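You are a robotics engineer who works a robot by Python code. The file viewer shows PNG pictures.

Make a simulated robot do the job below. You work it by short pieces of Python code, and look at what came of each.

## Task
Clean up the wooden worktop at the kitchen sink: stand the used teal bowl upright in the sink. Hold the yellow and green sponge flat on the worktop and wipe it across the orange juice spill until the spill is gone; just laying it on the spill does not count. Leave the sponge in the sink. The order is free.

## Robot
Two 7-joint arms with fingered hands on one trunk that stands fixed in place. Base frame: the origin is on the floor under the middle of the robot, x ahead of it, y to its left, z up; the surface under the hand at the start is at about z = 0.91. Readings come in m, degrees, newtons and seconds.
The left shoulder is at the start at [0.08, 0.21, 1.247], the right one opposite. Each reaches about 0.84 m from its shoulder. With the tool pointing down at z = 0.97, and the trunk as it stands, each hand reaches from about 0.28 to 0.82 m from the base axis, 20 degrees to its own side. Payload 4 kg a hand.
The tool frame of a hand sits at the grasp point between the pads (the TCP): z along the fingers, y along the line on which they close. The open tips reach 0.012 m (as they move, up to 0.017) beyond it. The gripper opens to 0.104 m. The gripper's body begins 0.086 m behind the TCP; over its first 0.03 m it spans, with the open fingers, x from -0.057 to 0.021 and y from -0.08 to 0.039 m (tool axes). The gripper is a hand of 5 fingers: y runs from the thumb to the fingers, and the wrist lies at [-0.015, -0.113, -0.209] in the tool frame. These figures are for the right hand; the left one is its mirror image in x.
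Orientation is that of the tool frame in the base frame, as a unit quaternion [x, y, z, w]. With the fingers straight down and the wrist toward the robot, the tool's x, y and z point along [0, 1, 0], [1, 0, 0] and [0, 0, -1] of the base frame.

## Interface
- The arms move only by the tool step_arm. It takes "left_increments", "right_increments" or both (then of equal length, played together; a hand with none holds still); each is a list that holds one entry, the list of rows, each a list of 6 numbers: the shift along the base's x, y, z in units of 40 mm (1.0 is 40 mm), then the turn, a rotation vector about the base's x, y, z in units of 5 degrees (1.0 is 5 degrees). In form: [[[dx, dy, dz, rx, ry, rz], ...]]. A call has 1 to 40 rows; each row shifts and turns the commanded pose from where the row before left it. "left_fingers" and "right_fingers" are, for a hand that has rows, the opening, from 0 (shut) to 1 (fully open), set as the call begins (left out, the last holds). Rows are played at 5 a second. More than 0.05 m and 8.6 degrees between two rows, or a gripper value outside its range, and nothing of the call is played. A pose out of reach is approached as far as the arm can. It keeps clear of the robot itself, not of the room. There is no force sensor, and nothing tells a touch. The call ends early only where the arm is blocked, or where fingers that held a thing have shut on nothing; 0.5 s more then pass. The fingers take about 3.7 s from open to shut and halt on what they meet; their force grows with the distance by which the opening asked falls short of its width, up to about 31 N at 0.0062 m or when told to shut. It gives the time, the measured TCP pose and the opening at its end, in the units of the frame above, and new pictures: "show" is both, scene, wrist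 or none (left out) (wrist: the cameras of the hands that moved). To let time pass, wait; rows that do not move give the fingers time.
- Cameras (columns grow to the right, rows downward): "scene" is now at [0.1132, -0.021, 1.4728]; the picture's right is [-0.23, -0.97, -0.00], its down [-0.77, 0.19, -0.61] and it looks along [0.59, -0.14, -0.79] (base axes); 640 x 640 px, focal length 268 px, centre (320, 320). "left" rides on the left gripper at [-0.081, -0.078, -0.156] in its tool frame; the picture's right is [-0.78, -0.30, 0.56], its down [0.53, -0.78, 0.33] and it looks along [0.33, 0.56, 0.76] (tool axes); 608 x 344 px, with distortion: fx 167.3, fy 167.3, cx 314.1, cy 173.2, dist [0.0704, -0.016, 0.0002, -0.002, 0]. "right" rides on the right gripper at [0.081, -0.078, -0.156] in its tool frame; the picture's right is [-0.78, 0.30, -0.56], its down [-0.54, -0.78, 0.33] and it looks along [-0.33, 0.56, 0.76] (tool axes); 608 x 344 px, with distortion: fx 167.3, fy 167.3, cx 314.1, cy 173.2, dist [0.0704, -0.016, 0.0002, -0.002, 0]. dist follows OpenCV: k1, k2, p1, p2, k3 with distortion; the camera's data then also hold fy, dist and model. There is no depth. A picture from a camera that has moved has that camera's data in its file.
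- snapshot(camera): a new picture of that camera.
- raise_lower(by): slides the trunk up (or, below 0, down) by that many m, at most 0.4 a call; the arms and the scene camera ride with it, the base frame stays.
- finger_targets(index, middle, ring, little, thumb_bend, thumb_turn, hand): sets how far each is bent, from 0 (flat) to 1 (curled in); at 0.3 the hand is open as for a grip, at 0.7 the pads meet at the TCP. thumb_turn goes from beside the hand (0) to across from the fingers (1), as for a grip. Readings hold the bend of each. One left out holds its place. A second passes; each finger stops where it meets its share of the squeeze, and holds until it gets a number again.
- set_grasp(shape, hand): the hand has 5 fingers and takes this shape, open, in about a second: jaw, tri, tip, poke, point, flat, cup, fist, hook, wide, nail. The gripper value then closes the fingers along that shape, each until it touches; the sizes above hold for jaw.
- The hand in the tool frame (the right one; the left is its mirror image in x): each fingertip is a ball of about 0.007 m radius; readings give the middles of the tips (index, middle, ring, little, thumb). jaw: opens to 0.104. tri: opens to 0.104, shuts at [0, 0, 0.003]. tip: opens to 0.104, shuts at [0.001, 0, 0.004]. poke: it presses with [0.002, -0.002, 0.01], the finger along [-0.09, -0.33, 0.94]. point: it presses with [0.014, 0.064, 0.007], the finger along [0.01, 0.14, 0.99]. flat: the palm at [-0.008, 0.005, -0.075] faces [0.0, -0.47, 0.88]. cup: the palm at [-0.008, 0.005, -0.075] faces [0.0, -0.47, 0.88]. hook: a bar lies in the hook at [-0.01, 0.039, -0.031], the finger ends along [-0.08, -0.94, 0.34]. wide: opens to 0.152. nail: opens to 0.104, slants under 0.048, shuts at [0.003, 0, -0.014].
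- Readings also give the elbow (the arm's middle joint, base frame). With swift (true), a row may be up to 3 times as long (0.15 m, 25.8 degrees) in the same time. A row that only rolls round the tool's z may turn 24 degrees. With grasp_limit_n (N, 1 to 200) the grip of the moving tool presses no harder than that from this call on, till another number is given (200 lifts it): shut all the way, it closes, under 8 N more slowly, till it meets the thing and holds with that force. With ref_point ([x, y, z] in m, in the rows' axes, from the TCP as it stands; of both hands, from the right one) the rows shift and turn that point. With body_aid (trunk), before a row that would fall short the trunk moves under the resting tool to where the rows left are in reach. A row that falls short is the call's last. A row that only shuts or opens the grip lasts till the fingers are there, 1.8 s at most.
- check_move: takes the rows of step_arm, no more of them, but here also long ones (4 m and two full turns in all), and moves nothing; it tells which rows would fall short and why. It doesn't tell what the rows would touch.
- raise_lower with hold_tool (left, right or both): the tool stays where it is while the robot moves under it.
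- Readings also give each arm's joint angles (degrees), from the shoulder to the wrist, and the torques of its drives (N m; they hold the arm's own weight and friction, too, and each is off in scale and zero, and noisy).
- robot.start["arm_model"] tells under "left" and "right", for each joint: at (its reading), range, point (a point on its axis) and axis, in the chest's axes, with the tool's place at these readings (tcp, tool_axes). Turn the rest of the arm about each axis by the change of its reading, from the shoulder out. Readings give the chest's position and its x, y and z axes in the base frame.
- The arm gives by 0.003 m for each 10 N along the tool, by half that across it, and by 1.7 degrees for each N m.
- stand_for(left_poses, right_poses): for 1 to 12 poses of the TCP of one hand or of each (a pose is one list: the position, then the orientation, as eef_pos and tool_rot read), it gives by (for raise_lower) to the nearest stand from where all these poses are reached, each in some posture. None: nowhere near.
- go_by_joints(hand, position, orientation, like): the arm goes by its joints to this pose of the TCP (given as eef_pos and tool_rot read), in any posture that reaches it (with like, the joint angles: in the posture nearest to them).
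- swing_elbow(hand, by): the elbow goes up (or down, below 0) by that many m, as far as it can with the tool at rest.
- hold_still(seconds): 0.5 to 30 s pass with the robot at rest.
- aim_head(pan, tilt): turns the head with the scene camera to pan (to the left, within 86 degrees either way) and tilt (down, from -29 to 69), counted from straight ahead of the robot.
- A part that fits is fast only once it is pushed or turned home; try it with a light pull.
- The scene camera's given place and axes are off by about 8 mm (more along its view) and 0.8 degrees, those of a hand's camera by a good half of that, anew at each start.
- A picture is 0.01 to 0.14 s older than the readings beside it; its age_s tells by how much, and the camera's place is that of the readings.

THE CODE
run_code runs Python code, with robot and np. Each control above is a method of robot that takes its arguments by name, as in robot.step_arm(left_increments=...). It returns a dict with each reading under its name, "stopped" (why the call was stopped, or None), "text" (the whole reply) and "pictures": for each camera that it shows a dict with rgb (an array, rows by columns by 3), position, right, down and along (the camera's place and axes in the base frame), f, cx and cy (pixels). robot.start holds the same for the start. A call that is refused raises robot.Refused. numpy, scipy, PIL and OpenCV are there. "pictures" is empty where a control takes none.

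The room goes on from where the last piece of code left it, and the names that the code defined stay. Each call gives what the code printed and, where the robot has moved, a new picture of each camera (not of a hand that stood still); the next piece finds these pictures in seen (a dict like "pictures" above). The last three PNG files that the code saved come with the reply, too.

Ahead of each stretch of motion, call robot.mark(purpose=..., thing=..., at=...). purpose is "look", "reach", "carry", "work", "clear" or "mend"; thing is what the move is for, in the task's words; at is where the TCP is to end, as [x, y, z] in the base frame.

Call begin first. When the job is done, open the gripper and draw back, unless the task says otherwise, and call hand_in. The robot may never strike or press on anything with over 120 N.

Request:
begin()

```text
The code runs in /workdir/runs/start0.
time_s: 0.0
left_eef_pos: [0.5859, 0.085, 1.1651]
left_tool_rot: [0.707, 0.707, 0.0, -0.001]
left_finger_gap: 0.104
left_shape: jaw
left_bend: [0.3, 0.3, 0.3, 0.3, 0.3, 0.97]
left_fingertips: [[-0.0063, 0.0578, 0.0041], [0.0109, 0.0591, 0.0039], [0.028, 0.0597, -0.0002], [0.043, 0.0574, -0.0188], [0.0003, -0.059, 0.0015]]
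left_joint angles: [-27.2, 67.9, 17.0, 82.8, -26.4, -109.3, -2.5]
left_joint torques: [0.37, 16.03, -2.55, 3.43, -0.08, 0.72, 0.06]
left_elbow: [0.3163, 0.0769, 1.1193]
right_eef_pos: [0.4654, -0.3439, 1.2102]
right_tool_rot: [0.707, 0.707, 0.0, -0.001]
right_finger_gap: 0.1038
right_shape: jaw
right_bend: [0.3, 0.3, 0.3, 0.3, 0.3, 0.97]
right_fingertips: [[0.0058, 0.058, 0.0024], [-0.0109, 0.0586, 0.0039], [-0.0273, 0.0589, -0.0001], [-0.043, 0.0569, -0.0192], [0.0007, -0.0589, 0.0023]]
right_joint angles: [59.7, 78.9, -35.4, 100.9, 65.3, -111.6, 19.7]
right_joint torques: [0.04, 11.65, 4.09, 0.46, -0.15, 0.87, -0.03]
right_elbow: [0.2164, -0.4666, 1.1756]
trunk travel left (down, up): [-0.622, 0.218]
chest position: [0.0042, -0.0016, 1.2475]
chest axes: [[1.0, 0.0004, -0.0028], [-0.0004, 1.0, 0.0013], [0.0028, -0.0013, 1.0]]
head pan, tilt: [-13.5, 52.2]
at 0 s; pictures: scene, right, left
```

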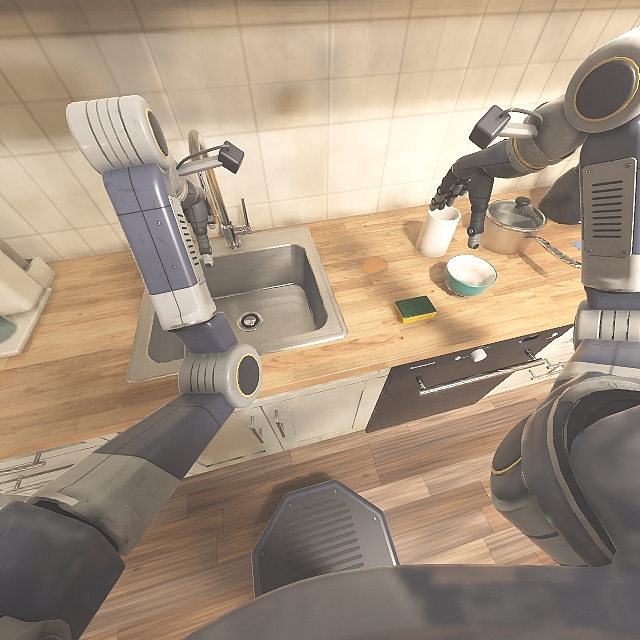

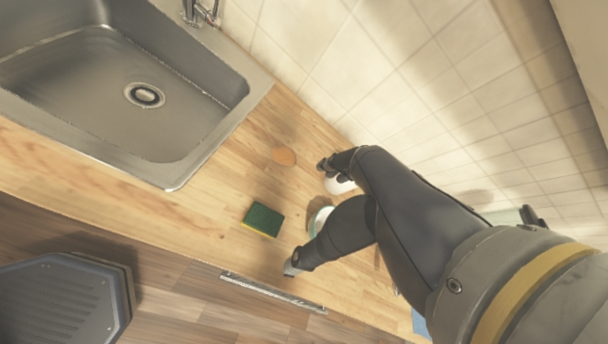

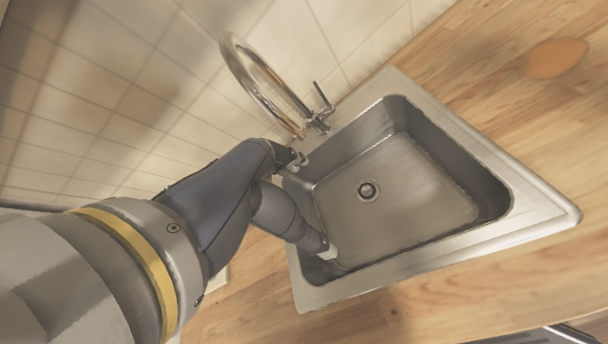

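```python
import numpy as np, cv2, json
from PIL import Image
from scipy.spatial.transform import Rotation as R
S=robot.start
print(S.keys())
for k,p in S['pictures'].items():
    print(k,{a:(b if a!='rgb' else b.shape) for a,b in p.items()})
print(json.dumps(S['arm_model'],default=str))
def crop(p,box,scale,name):
    im=Image.fromarray(p['rgb']).crop(box)
    im=im.resize((int(im.width*scale),int(im.height*scale)),Image.BICUBIC); im.save(name)
sc=S['pictures']['scene']
crop(sc,(340,180,560,350),5,'a.png')
crop(sc,(110,110,370,400),4,'b.png')
crop(S['pictures']['right'],(200,100,400,300),5,'c.png')
```

```text
dict_keys(['stopped', 'text', 'time_s', 'left_eef_pos', 'left_tool_rot', 'left_finger_gap', 'left_shape', 'left_bend', 'left_fingertips', 'left_joint angles', 'left_joint torques', 'left_elbow', 'right_eef_pos', 'right_tool_rot', 'right_finger_gap', 'right_shape', 'right_bend', 'right_fingertips', 'right_joint angles', 'right_joint torques', 'right_elbow', 'trunk travel left (down, up)', 'chest position', 'chest axes', 'head pan, tilt', 'pictures', 'arm_model'])
scene {'position': array([ 0.1132, -0.021 ,  1.4728]), 'right': array([-2.337e-01, -9.723e-01, -6.000e-04]), 'down': array([-0.7696,  0.1854, -0.6111]), 'along': array([ 0.5942, -0.1423, -0.7916]), 'f': 267.5, 'cx': 320.0, 'cy': 320.0, 'age_s': 0.037, 'rgb': (640, 640, 3)}
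right {'position': array([ 0.3877, -0.262 ,  1.3657]), 'right': array([ 0.3001, -0.7756,  0.5553]), 'down': array([-0.7755, -0.5373, -0.3314]), 'along': array([ 0.5555, -0.3311, -0.7627]), 'f': 167.3, 'cx': 314.1, 'cy': 173.2, 'fy': 167.3, 'dist': array([ 0.0704, -0.016 ,  0.0002, -0.002 ,  0.    ]), 'model': 'radial', 'age_s': 0.026, 'rgb': (344, 608, 3)}
left {'position': array([0.5077, 0.0043, 1.3202]), 'right': array([-0.296 , -0.7758, -0.5572]), 'down': array([-0.7777,  0.5345, -0.331 ]), 'along': array([ 0.5545,  0.3353, -0.7616]), 'f': 167.3, 'cx': 314.1, 'cy': 173.2, 'fy': 167.3, 'dist': array([ 0.0704, -0.016 ,  0.0002, -0.002 ,  0.    ]), 'model': 'radial', 'age_s': 0.033, 'rgb': (344, 608, 3)}
{"left": {"at": [-27.16, 67.91, 16.95, 82.81, -26.42, -109.29, -2.5], "range": [[-107.0, 107.0], [-66.0, 124.0], [-147.0, 147.0], [2.0, 147.0], [-164.0, 164.0], [-115.0, 115.0], [-172.0, 172.0]], "point": [[0.0763, 0.2117, 0.07], [0.0765, 0.2116, 0.0], [0.1508, 0.1735, -0.0335], [0.3151, 0.0827, -0.1297], [0.3527, 0.0954, -0.04], [0.465, 0.1041, 0.1301], [0.5074, 0.1041, 0.0744]], "axis": [[-0.0028, 0.0013, 1.0], [-0.4564, -0.8898, -0.0001], [-0.8255, 0.4234, 0.3731], [-0.3398, -0.9008, 0.2704], [-0.5504, -0.0427, -0.8338], [0.0351, -0.999, 0.028], [-0.6055, 0.001, 0.7959]], "slides": [false, false, false, false, false, false, false], "tcp": [0.5795, 0.0888, -0.0786], "tool_axes": [[-0.0004, 1.0, -0.0016], [1.0, 0.0004, 0.0046], [0.0046, -0.0016, -1.0]]}, "right": {"at": [59.74, 78.95, -35.41, 100.88, 65.28, -111.64, 19.73], "range": [[-107.0, 107.0], [-66.0, 124.0], [-147.0, 147.0], [2.0, 147.0], [-164.0, 164.0], [-115.0, 115.0], [-172.0, 172.0]], "point": [[0.0763, -0.2083, 0.0706], [0.0765, -0.2084, 0.0006], [0.1211, -0.2847, -0.0164], [0.2135, -0.4659, -0.0722], [0.247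, -0.4196, 0.0075], [0.3435, -0.3552, 0.1753], [0.3859, -0.3553, 0.1196]], "axis": [[0.0028, -0.0013, -1.0], [-0.8637, -0.504, -0.0018], [0.4952, -0.8479, -0.1892], [-0.6496, -0.506, 0.5675], [0.4731, 0.3153, 0.8226], [0.2691, -0.9409, 0.2059], [0.6053, -0.0011, -0.796]], "slides": [false, false, false, false, false, false, false], "tcp": [0.4579, -0.3405, -0.0335], "tool_axes": [[-0.0003, 1.0, -0.0016], [1.0, 0.0003, 0.0044], [0.0044, -0.0016, -1.0]]}}
at 0 s; pictures: a.png, b.png, c.png
```

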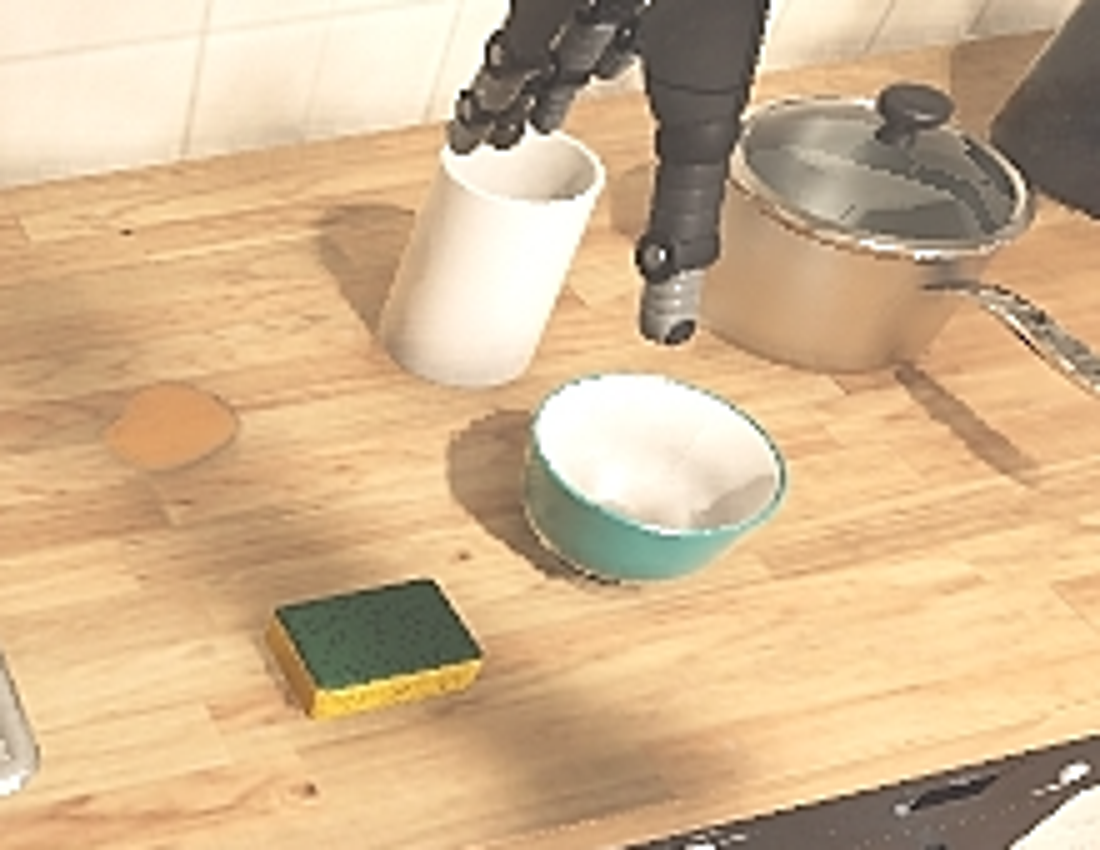

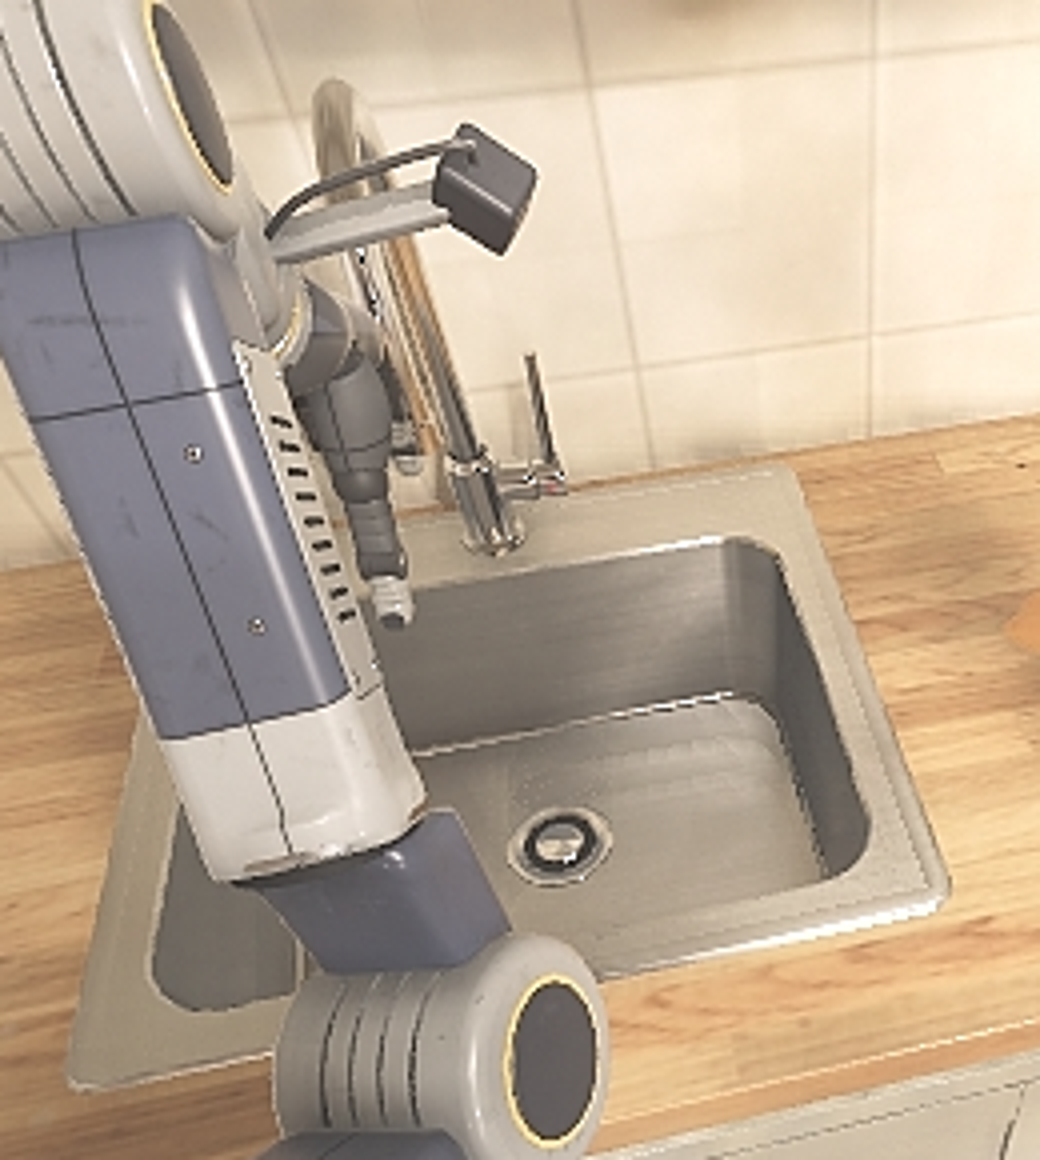

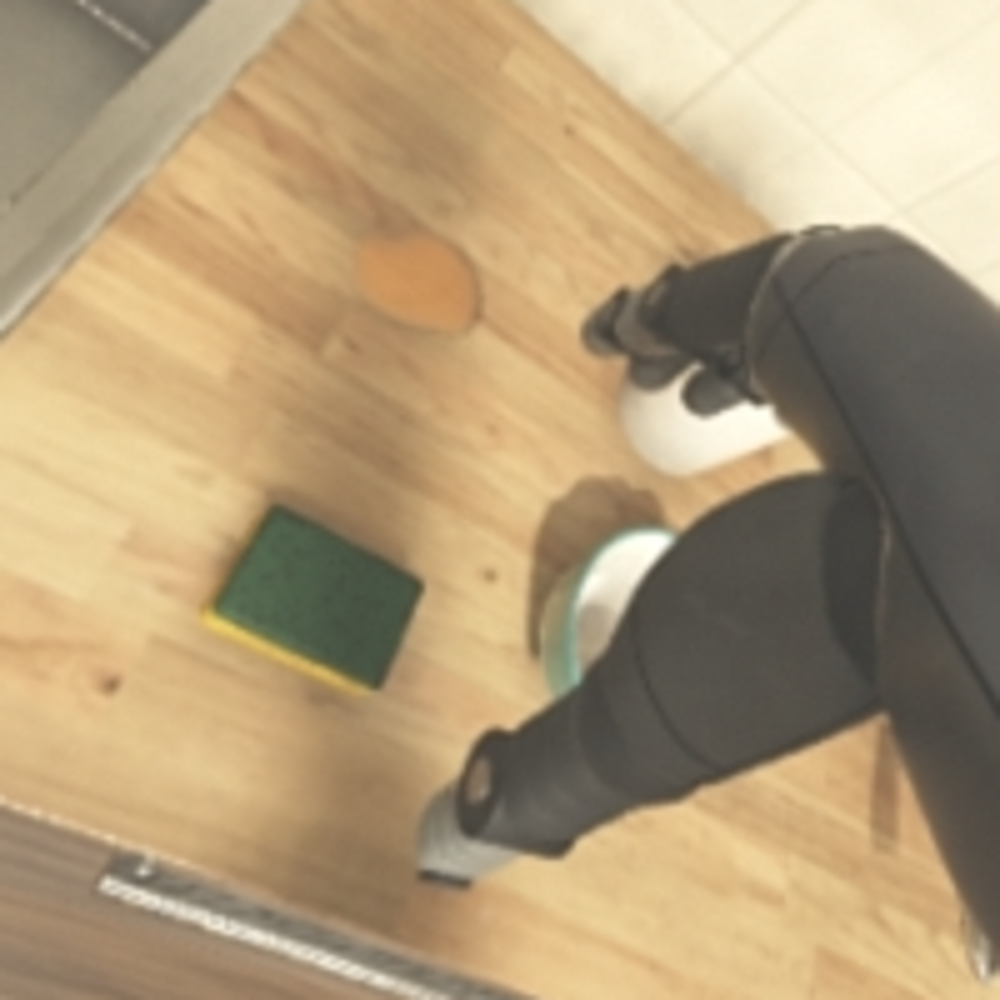

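```python
def ray(p,u,v):
    if 'dist' in p:
        K=np.array([[p['f'],0,p['cx']],[0,p['fy'],p['cy']],[0,0,1]])
        x,y=cv2.undistortPointsIter(np.array([[[u,v]]],float),K,np.array(p['dist']),None,None,(3,100,1e-9))[0,0]
    else:
        x,y=(u-p['cx'])/p['f'],(v-p['cy'])/p['f']
    d=x*p['right']+y*p['down']+p['along']
    return np.array(p['position']),d/np.linalg.norm(d)
def onz(p,u,v,z):
    o,d=ray(p,u,v); return o+d*(z-o[2])/d[2]
def proj(p,P):
    P=np.atleast_2d(np.array(P,float))-p['position']
    c=np.stack([P@p['right'],P@p['down'],P@p['along']],1)
    if 'dist' in p:
        K=np.array([[p['f'],0,p['cx']],[0,p['fy'],p['cy']],[0,0,1]])
        return cv2.projectPoints(c,np.zeros(3),np.zeros(3),K,np.array(p['dist']))[0][:,0]
    return np.stack([p['cx']+p['f']*c[:,0]/c[:,2],p['cy']+p['f']*c[:,1]/c[:,2]],1)
def tri(obs):
    A=np.zeros((3,3));b=np.zeros(3);rs=[]
    for p,u,v in obs:
        o,d=ray(p,u,v);M=np.eye(3)-np.outer(d,d);A+=M;b+=M@o;rs.append((o,M))
    X=np.linalg.solve(A,b)
    return X.round(4),[round(float(np.linalg.norm(M@(X-o))),4) for o,M in rs]
np.set_printoptions(precision=4,suppress=True)
sc,rc,lc=[S['pictures'][k] for k in('scene','right','left')]
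A=lambda x,y:(sc,340+x/5-.5,180+y/5-.5)
B=lambda x,y:(sc,110+x/4-.5,110+y/4-.5)
C=lambda x,y:(rc,200+x/5-.5,100+y/5-.5)
for n,o in dict(sp1=[A(274,610),C(277,505)],sp2=[A(432,577),C(425,585)],sp3=[A(484,657),C(380,690)],sp4=[A(320,690),C(212,608)],knot=[A(464,555),C(488,574)],knot2=[A(309,790),C(110,685)],knot3=[A(127,232),C(570,130)],spill=[A(172,427),C(418,282),(lc,555,58)],drain=[B(560,846),(rc,144,95),(lc,367,190)],corner=[B(944,903),(rc,170,191),(lc,582,217)]).items():
    print(n,tri(o), [onz(*k,0.91) for k in o])
crop(lc,(200,0,608,344),3,'a.png')
crop(rc,(0,0,304,220),4,'b.png')
```

```text
sp1 (array([ 0.5249, -0.3228,  0.942 ]), [0.001, 0.001]) [array([ 0.5506, -0.3403,  0.91  ]), array([ 0.5345, -0.3282,  0.91  ])]
sp2 (array([ 0.521 , -0.4081,  0.9508]), [0.0001, 0.0001]) [array([ 0.5529, -0.4383,  0.91  ]), array([ 0.5341, -0.4226,  0.91  ])]
sp3 (array([ 0.4674, -0.4104,  0.9467]), [0.0004, 0.0004]) [array([ 0.4919, -0.438 ,  0.91  ]), array([ 0.4746, -0.4231,  0.91  ])]
sp4 (array([ 0.4689, -0.3218,  0.944 ]), [0.0004, 0.0004]) [array([ 0.4915, -0.3414,  0.91  ]), array([ 0.4757, -0.3263,  0.91  ])]
knot (array([ 0.5504, -0.4495,  0.9282]), [0.0009, 0.0009]) [array([ 0.5645, -0.4645,  0.91  ]), array([ 0.5577, -0.4565,  0.91  ])]
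knot2 (array([ 0.4289, -0.3047,  0.9179]), [0.0004, 0.0004]) [array([ 0.4331, -0.309 ,  0.91  ]), array([ 0.4298, -0.3052,  0.91  ])]
knot3 (array([ 0.9108, -0.3801,  0.9142]), [0.0013, 0.0013]) [array([ 0.919 , -0.3828,  0.91  ]), array([ 0.9139, -0.3817,  0.91  ])]
spill (array([ 0.7174, -0.339 ,  0.8997]), [0.0052, 0.0043, 0.0033]) [array([ 0.7096, -0.3392,  0.91  ]), array([ 0.7058, -0.3347,  0.91  ]), array([ 0.7146, -0.3283,  0.91  ])]
drain (array([0.7321, 0.0922, 0.7279]), [0.007, 0.0073, 0.0092]) [array([0.5762, 0.0603, 0.91  ]), array([ 0.6301, -0.0052,  0.91  ]), array([0.67  , 0.0655, 0.91  ])]
corner (array([ 0.4803, -0.1719,  0.8981]), [0.005, 0.0082, 0.0075]) [array([ 0.4728, -0.1738,  0.91  ]), array([ 0.4711, -0.1701,  0.91  ]), array([ 0.4884, -0.1662,  0.91  ])]
at 0 s; pictures: a.png, b.png
```

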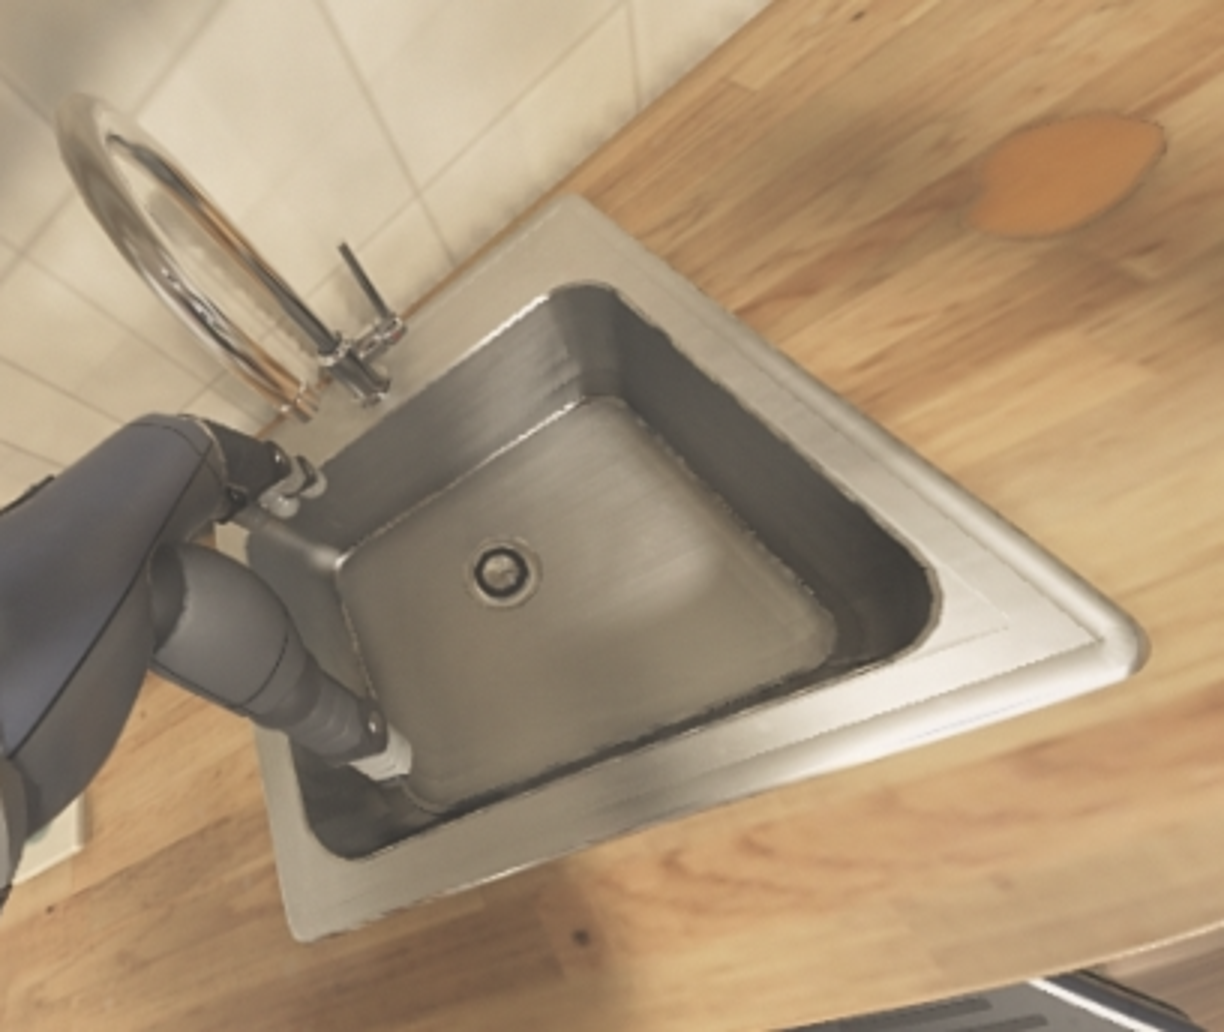

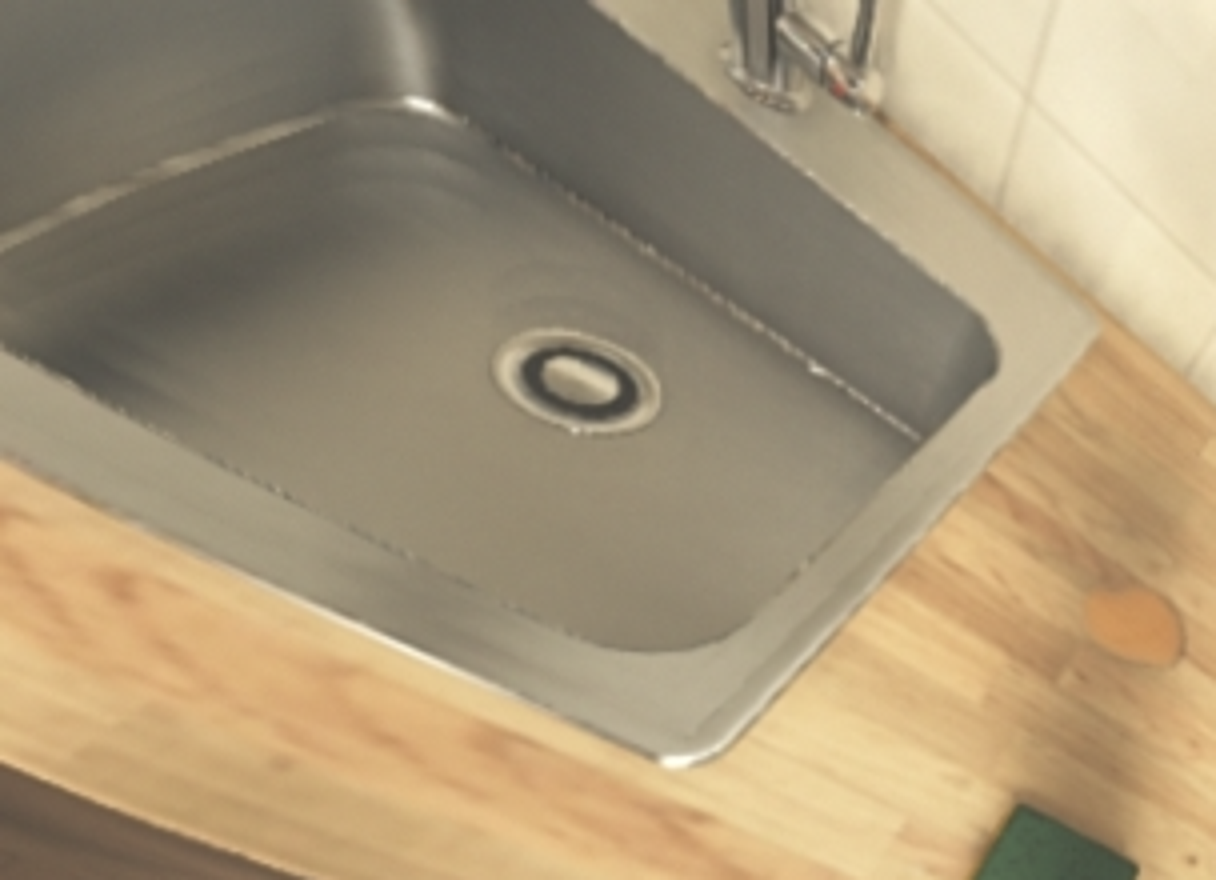

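```python
def top(p,z,x0=0.35,x1=1.0,y0=-0.9,y1=0.45,res=0.001,grid=0.05):
    xs=np.arange(x1,x0,-res);ys=np.arange(y1,y0,-res)
    X,Y=np.meshgrid(xs,ys,indexing='ij')
    P=np.stack([X.ravel(),Y.ravel(),np.full(X.size,z)],1)
    Q=P-p['position'];c=np.stack([Q@p['right'],Q@p['down'],Q@p['along']],1)
    x=c[:,0]/c[:,2];y=c[:,1]/c[:,2];r2=x*x+y*y
    bad=(c[:,2]<0.01)|(r2>4.2)
    if 'dist' in p:
        k1,k2,p1,p2,k3=p['dist'];g=1+k1*r2+k2*r2*r2
        x,y=x*g+2*p1*x*y+p2*(r2+2*x*x),y*g+p1*(r2+2*y*y)+2*p2*x*y
    u=p['cx']+p['f']*x;v=p['cy']+p['f']*y;u[bad]=-10
    im=cv2.remap(p['rgb'],u.reshape(X.shape).astype('f4'),v.reshape(X.shape).astype('f4'),cv2.INTER_CUBIC)
    if grid:
        ov=im.copy()
        for gx in np.arange(np.ceil(x0/grid)*grid,x1,grid):
            r=int(round((x1-gx)/res));cv2.line(ov,(0,r),(im.shape[1],r),(0,0,255),1);cv2.putText(im,'%.2f'%gx,(0,r-2),0,0.4,(255,0,0),1);cv2.putText(ov,'%.2f'%gx,(0,r-2),0,0.4,(255,0,0),1)
        for gy in np.arange(np.ceil(y0/grid)*grid,y1,grid):
            r=int(round((y1-gy)/res));cv2.line(ov,(r,0),(r,im.shape[0]),(0,0,255),1);cv2.putText(im,'%.2f'%gy,(r+2,12),0,0.4,(255,0,0),1);cv2.putText(ov,'%.2f'%gy,(r+2,12),0,0.4,(255,0,0),1)
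        im=cv2.addWeighted(im,0.75,ov,0.25,0)
    return im
for n,p in zip('abc',(sc,rc,lc)): Image.fromarray(top(p,0.91)).save(n+'.png')
```

```text
at 0 s; pictures: a.png, b.png, c.png
```

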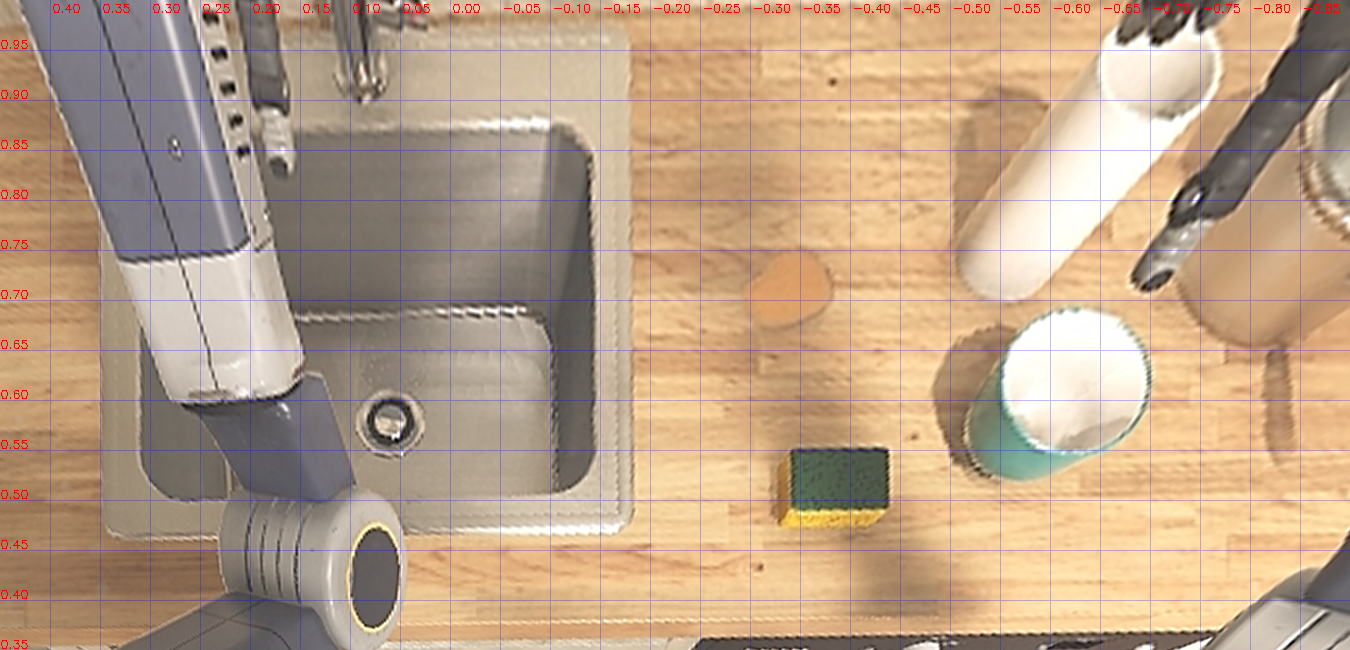

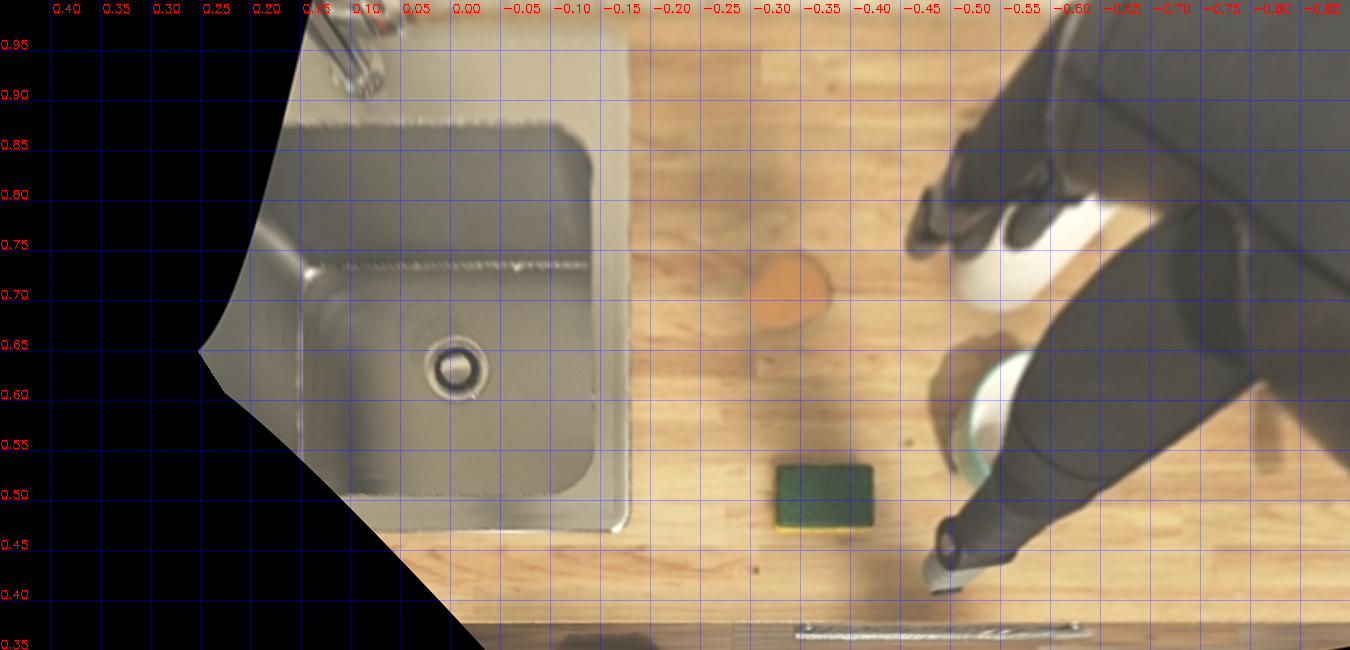

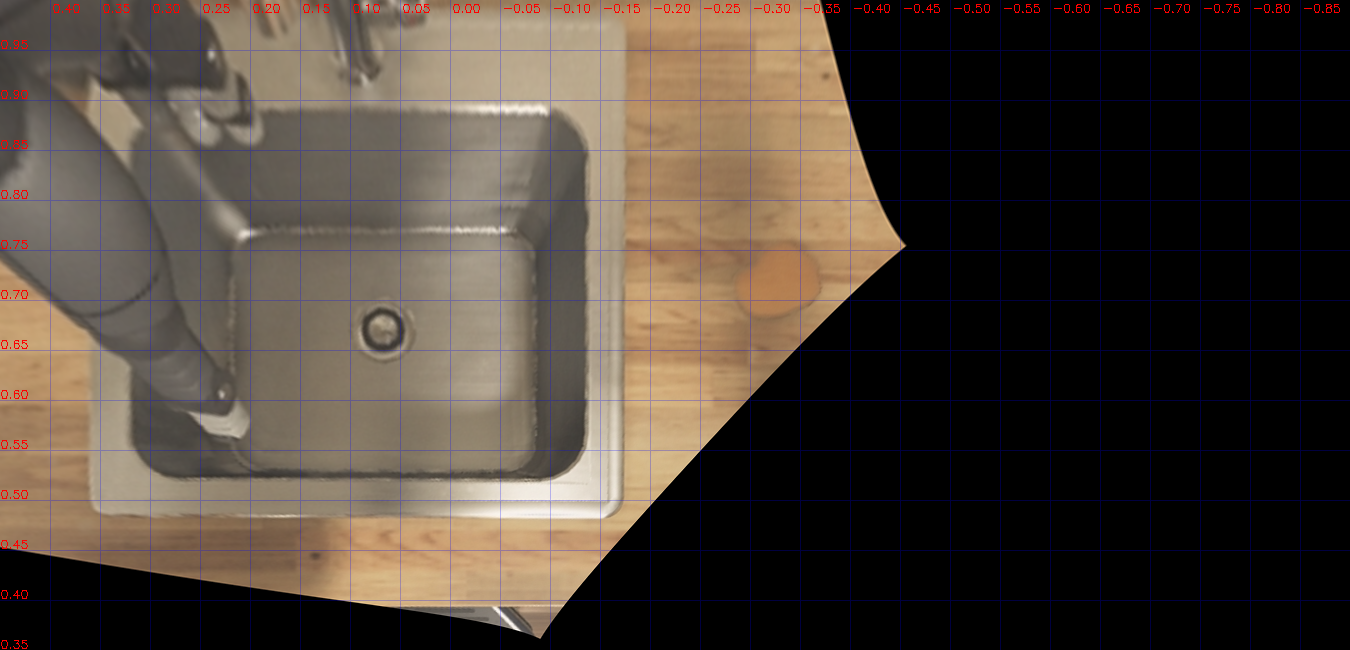

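```python
from scipy.optimize import least_squares
R0=R.from_matrix(np.array([[0,1,0],[1,0,0],[0,0,-1]]).T)
def ori(yaw=0,pitch=0,roll=0):
    # pitch>0: fingers point back toward the wrist side (wrist higher)
    return R.from_euler('z',yaw,degrees=True)*R.from_euler('y',pitch,degrees=True)*R.from_euler('x',roll,degrees=True)*R0
print(ori(0,10).apply([-0.015,-0.113,-0.209]))
cur={h:[np.array(S[h+'_eef_pos']),R.from_quat(S[h+'_tool_rot'])] for h in('left','right')}
def rows_of(start,poses):
    p,r=start;out=[]
    for q,s in poses:
        out.append(list((np.array(q)-p)/0.04)+list((s*r.inv()).as_rotvec(degrees=True)/5));p,r=np.array(q),s
    return [[float(v) for v in o] for o in out]
def chk(h,poses):
    r=robot.check_move(**{h+'_increments':[rows_of(cur[h],poses)]});print(r['text'])
chk('right',[([0.498,-0.364,0.99],R0),([0.498,-0.364,0.934],R0),([0.63,-0.32,0.934],R0),([0.75,-0.32,0.934],R0),([0.75,-0.36,0.934],R0),([0.73,-0.41,0.934],R0),([0.76,-0.36,0.934],R0),([0.77,-0.34,0.934],R0),([0.78,-0.32,0.934],R0)])
crop(sc,(435,245,510,305),14,'a.png')
crop(rc,(295,190,355,250),14,'b.png')
```

```text
[-0.075  -0.015   0.2254]
right hand would fall short: row 9 (row 9: joint 4 at its end (1 is at the shoulder); short by 0.019 m and 0.0 degrees; the last pose is in reach with the trunk moved by -0.05 m; with body_aid the robot looks for a place from which the rows are in reach)
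right fingertips at the last pose, as now bent (base frame): [[0.836, -0.313, 0.932], [0.837, -0.33, 0.931], [0.837, -0.347, 0.935], [0.835, -0.362, 0.954], [0.719, -0.319, 0.933]]
at 0 s; pictures: scene, a.png, b.png
```

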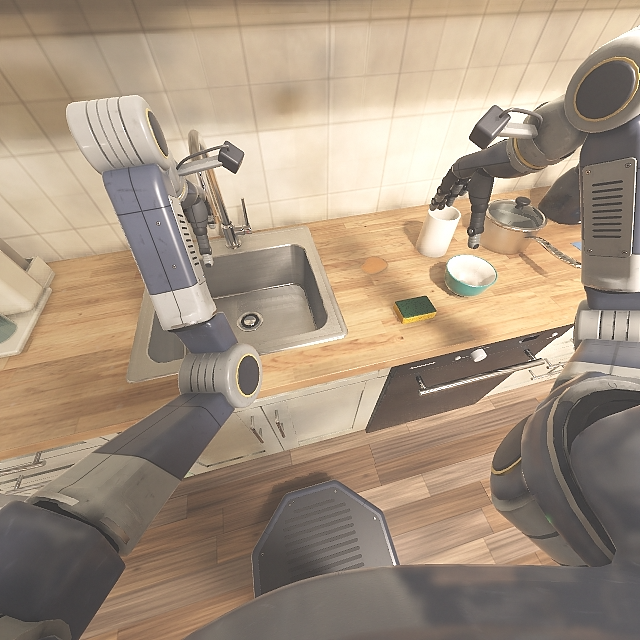

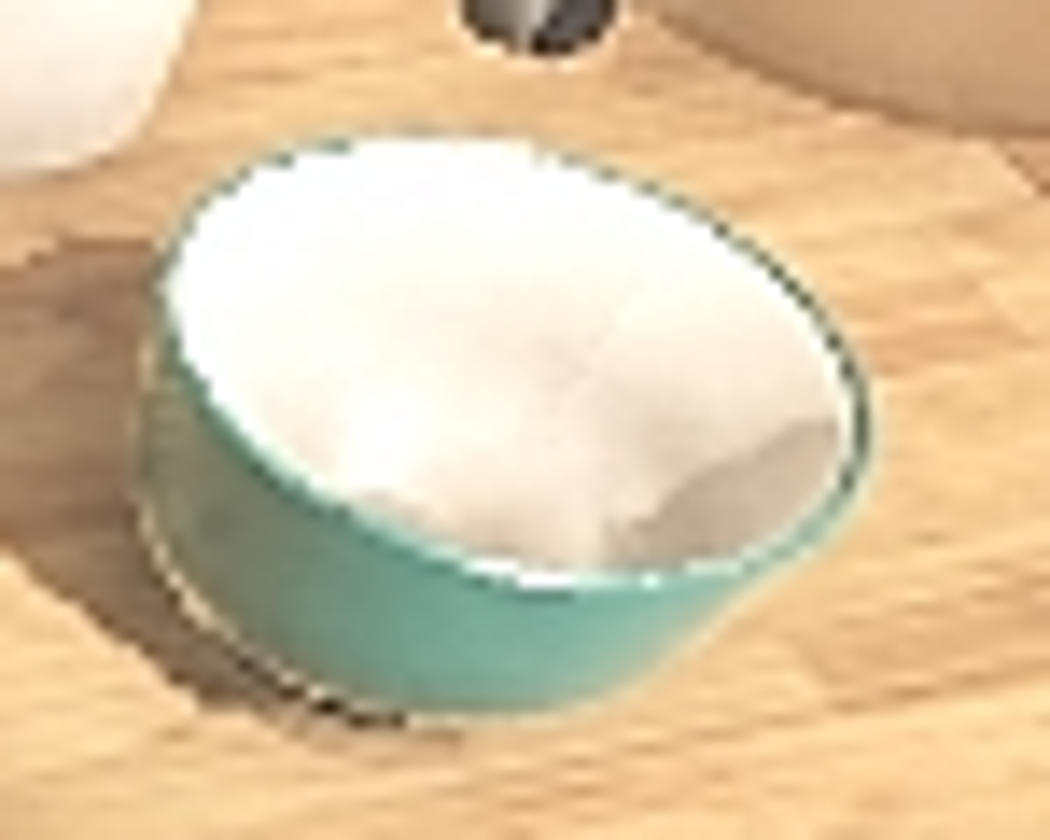

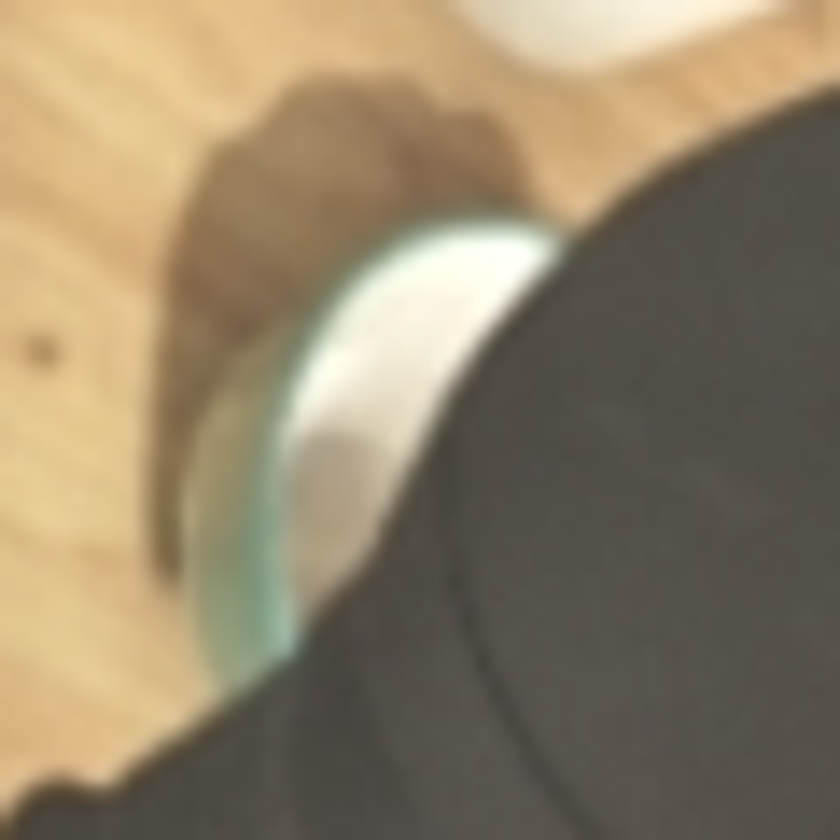

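```python
from scipy.spatial.transform import Slerp
from scipy.ndimage import gaussian_filter1d
def path(start,wps,v=0.03,w=5.5,rnd=0.02,n=None,ramp=2.5):
    """flowing path through waypoints [(pos,rot)], corners rounded; v m/row, w deg/row"""
    P=[np.array(start[0],float)]+[np.array(a[0],float) for a in wps];Q=[start[1]]+[a[1] for a in wps]
    vs=[(a[2] if len(a)>2 else v) for a in wps]
    d=[max(np.linalg.norm(P[i+1]-P[i])/vs[i],np.degrees((Q[i+1]*Q[i].inv()).magnitude())/w,1e-3) for i in range(len(wps))]
    s=np.r_[0,np.cumsum(d)];T=s[-1]
    N=2000;ss=np.linspace(0,T,N)
    X=np.stack([np.interp(ss,s,[p[k] for p in P]) for k in range(3)],1)
    rv=(Slerp(s,R.concatenate(Q))(np.clip(ss,0,T))*Q[0].inv()).as_rotvec()
    Z=np.c_[X,rv]
    if rnd and len(wps)>1:
        sg=min(rnd/v/T*N,N/8);pad=N-1
        E=np.r_[2*Z[0]-Z[:0:-1],Z,2*Z[-1]-Z[-2::-1]]
        Z=gaussian_filter1d(E,sg,axis=0)[pad:pad+N]
    if n is None:n=int(np.ceil(T+ramp))
    t=np.linspace(0,n,1001);vel=np.minimum(1,np.minimum(t,n-t)/ramp);u=np.cumsum(vel);u=(u-u[0])/(u[-1]-u[0])
    uu=np.interp(np.arange(1,n+1),t,u)*T
    O=np.stack([np.interp(uu,ss,Z[:,k]) for k in range(6)],1)
    return [(o[:3],R.from_rotvec(o[3:])*Q[0]) for o in O]
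log=[]
def brief(r,hs=('right',)):
    print('t',r['time_s'],'stopped',r['stopped'],'chest',r['chest position'])
    for h in hs:
        for k in('eef_pos','tool_rot','finger_gap','bend','fingertips','joint angles','joint torques','elbow'): print(' ',h,k,np.array(r[h+'_'+k]).tolist())
        print('  cmd',cur[h][0],'rot err',(R.from_quat(r[h+'_tool_rot'])*cur[h][1].inv()).as_rotvec(degrees=True))
def play(right=None,left=None,**kw):
    a={}
    for h,ps in(('right',right),('left',left)):
        if ps:a[h+'_increments']=[rows_of(cur[h],ps)]
    r=robot.step_arm(**a,**kw)
    for h,ps in(('right',right),('left',left)):
        if ps:
            cur[h]=[np.array(ps[-1][0]),ps[-1][1]] if not r['stopped'] else [np.array(r[h+'_eef_pos']),R.from_quat(r[h+'_tool_rot'])]
    log.append(r);brief(r,[h for h,ps in(('right',right),('left',left)) if ps])
    if r['stopped']:print(r['text'])
    return r
robot.mark(purpose='reach',thing='yellow and green sponge',at=[0.499,-0.364,0.934])
r=play(right=path(cur['right'],[([0.498,-0.364,0.985],R0)]),right_fingers=0.85)
print(r['text'])
```

```text
t 3.3 stopped None chest [0.004, -0.0016, 1.2471]
  right eef_pos [0.4948, -0.3633, 0.9852]
  right tool_rot [0.707, 0.707, 0.0, -0.001]
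  right finger_gap 0.0882
  right bend [0.36, 0.36, 0.36, 0.36, 0.37, 0.98]
  right fingertips [[0.006, 0.051, 0.0039], [-0.011, 0.0505, 0.0041], [-0.0268, 0.0515, -0.0003], [-0.0427, 0.0519, -0.0159], [0.0, -0.0517, 0.0028]]
  right joint angles [75.2, 51.8, -66.4, 102.0, 47.2, -79.3, 9.0]
  right joint torques [-0.25, 9.73, 4.86, 3.79, 0.01, 0.75, 0.05]
  right elbow [0.1246, -0.4368, 1.0546]
  cmd [ 0.498 -0.364  0.985] rot err [0.081 0.081 0.   ]
time_s: 3.3
left_eef_pos: [0.5859, 0.0849, 1.1648]
left_tool_rot: [0.707, 0.707, 0.0, -0.001]
left_finger_gap: 0.104
left_shape: jaw
left_bend: [0.3, 0.3, 0.3, 0.3, 0.3, 0.97]
left_fingertips: [[-0.0063, 0.0578, 0.0041], [0.0109, 0.0591, 0.0039], [0.028, 0.0597, -0.0002], [0.043, 0.0574, -0.0188], [0.0003, -0.059, 0.0015]]
left_joint angles: [-27.1, 68.0, 16.9, 82.7, -26.5, -109.3, -2.5]
left_joint torques: [1.11, 16.05, -2.37, 3.47, 0.0, 0.73, 0.03]
left_elbow: [0.3163, 0.0769, 1.1193]
right_eef_pos: [0.4948, -0.3633, 0.9852]
right_tool_rot: [0.707, 0.707, 0.0, -0.001]
right_finger_gap: 0.0882
right_shape: jaw
right_bend: [0.36, 0.36, 0.36, 0.36, 0.37, 0.98]
right_fingertips: [[0.006, 0.051, 0.0039], [-0.011, 0.0505, 0.0041], [-0.0268, 0.0515, -0.0003], [-0.0427, 0.0519, -0.0159], [0.0, -0.0517, 0.0028]]
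right_joint angles: [75.2, 51.8, -66.4, 102.0, 47.2, -79.3, 9.0]
right_joint torques: [-0.25, 9.73, 4.86, 3.79, 0.01, 0.75, 0.05]
right_elbow: [0.1246, -0.4368, 1.0546]
right joints allow a turn about the tool's z of: [70.0, -170.0]
trunk travel left (down, up): [-0.622, 0.218]
chest position: [0.004, -0.0016, 1.2471]
chest axes: [[1.0, 0.0, -0.0026], [0.0, 1.0, 0.0013], [0.0026, -0.0013, 1.0]]
head pan, tilt: [-13.5, 52.2]
at 3 s; pictures: scene, right
```

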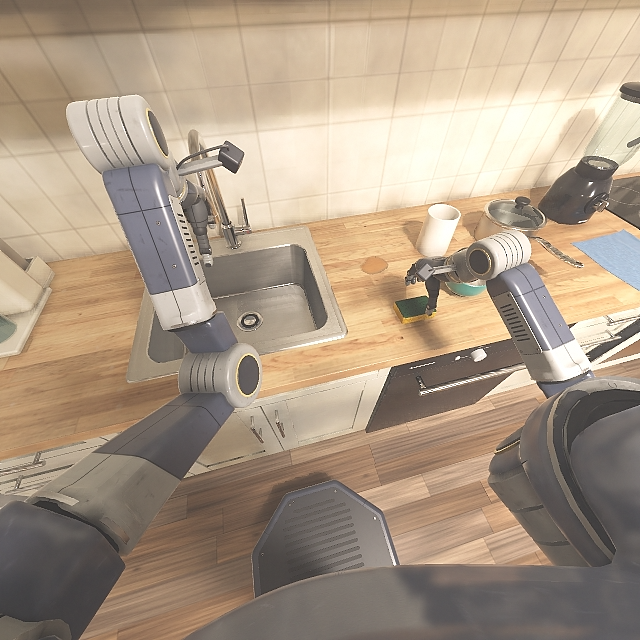

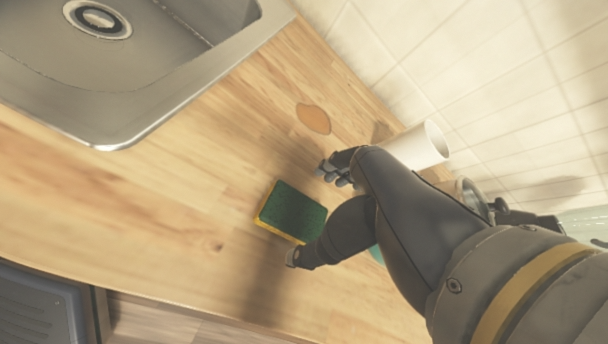

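```python
rc2=seen['right'];sc2=seen['scene']
def tipsw(r,h='right'):
    return np.array(r[h+'_eef_pos'])+R.from_quat(r[h+'_tool_rot']).apply(r[h+'_fingertips'])
def cropm(p,box,scale,name,pts=(),lines=()):
    im=np.array(Image.fromarray(p['rgb']).crop(box).resize((int((box[2]-box[0])*scale),int((box[3]-box[1])*scale)),Image.BICUBIC))
    f=lambda P:((proj(p,P)+.5-np.array(box[:2]))*scale).round().astype(int)
    if len(pts):
        for q in f(pts): cv2.circle(im,tuple(int(a) for a in q),3,(255,0,0),-1)
    for L in lines: cv2.polylines(im,[f(L).astype(np.int32)],True,(255,0,255),1)
    Image.fromarray(im).save(name)
cropm(rc2,(230,135,370,285),7,'a.png',tipsw(r))
cropm(sc2,(375,245,465,335),11,'b.png',tipsw(r))
# worktop height from texture match between two right-camera views
def g(im):
    a=cv2.cvtColor(im,cv2.COLOR_RGB2GRAY).astype('f4');return cv2.GaussianBlur(a,(0,0),2)-cv2.GaussianBlur(a,(0,0),8)
for box in[(0.40,0.47,-0.32,-0.2),(0.55,0.78,-0.40,-0.2),(0.39,0.46,-0.2,-0.05),(0.45,0.6,-0.31,-0.19)]:
    o=[]
    for z in np.arange(0.895,0.93,0.001):
        a=g(top(rc,z,*box,grid=0));b=g(top(rc2,z,*box,grid=0));o.append((round(float(np.corrcoef(a.ravel(),b.ravel())[0,1]),3),round(z,3)))
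    print(box,max(o))
Image.fromarray(np.hstack([top(p,0.912,0.38,0.8,-0.55,-0.15,0.0008) for p in(rc,rc2,sc)])).save('c.png')
```

```text
(0.4, 0.47, -0.32, -0.2) (0.977, np.float64(0.906))
(0.55, 0.78, -0.4, -0.2) (0.704, np.float64(0.91))
(0.39, 0.46, -0.2, -0.05) (0.255, np.float64(0.91))
(0.45, 0.6, -0.31, -0.19) (0.945, np.float64(0.909))
at 3 s; pictures: a.png, b.png, c.png
```

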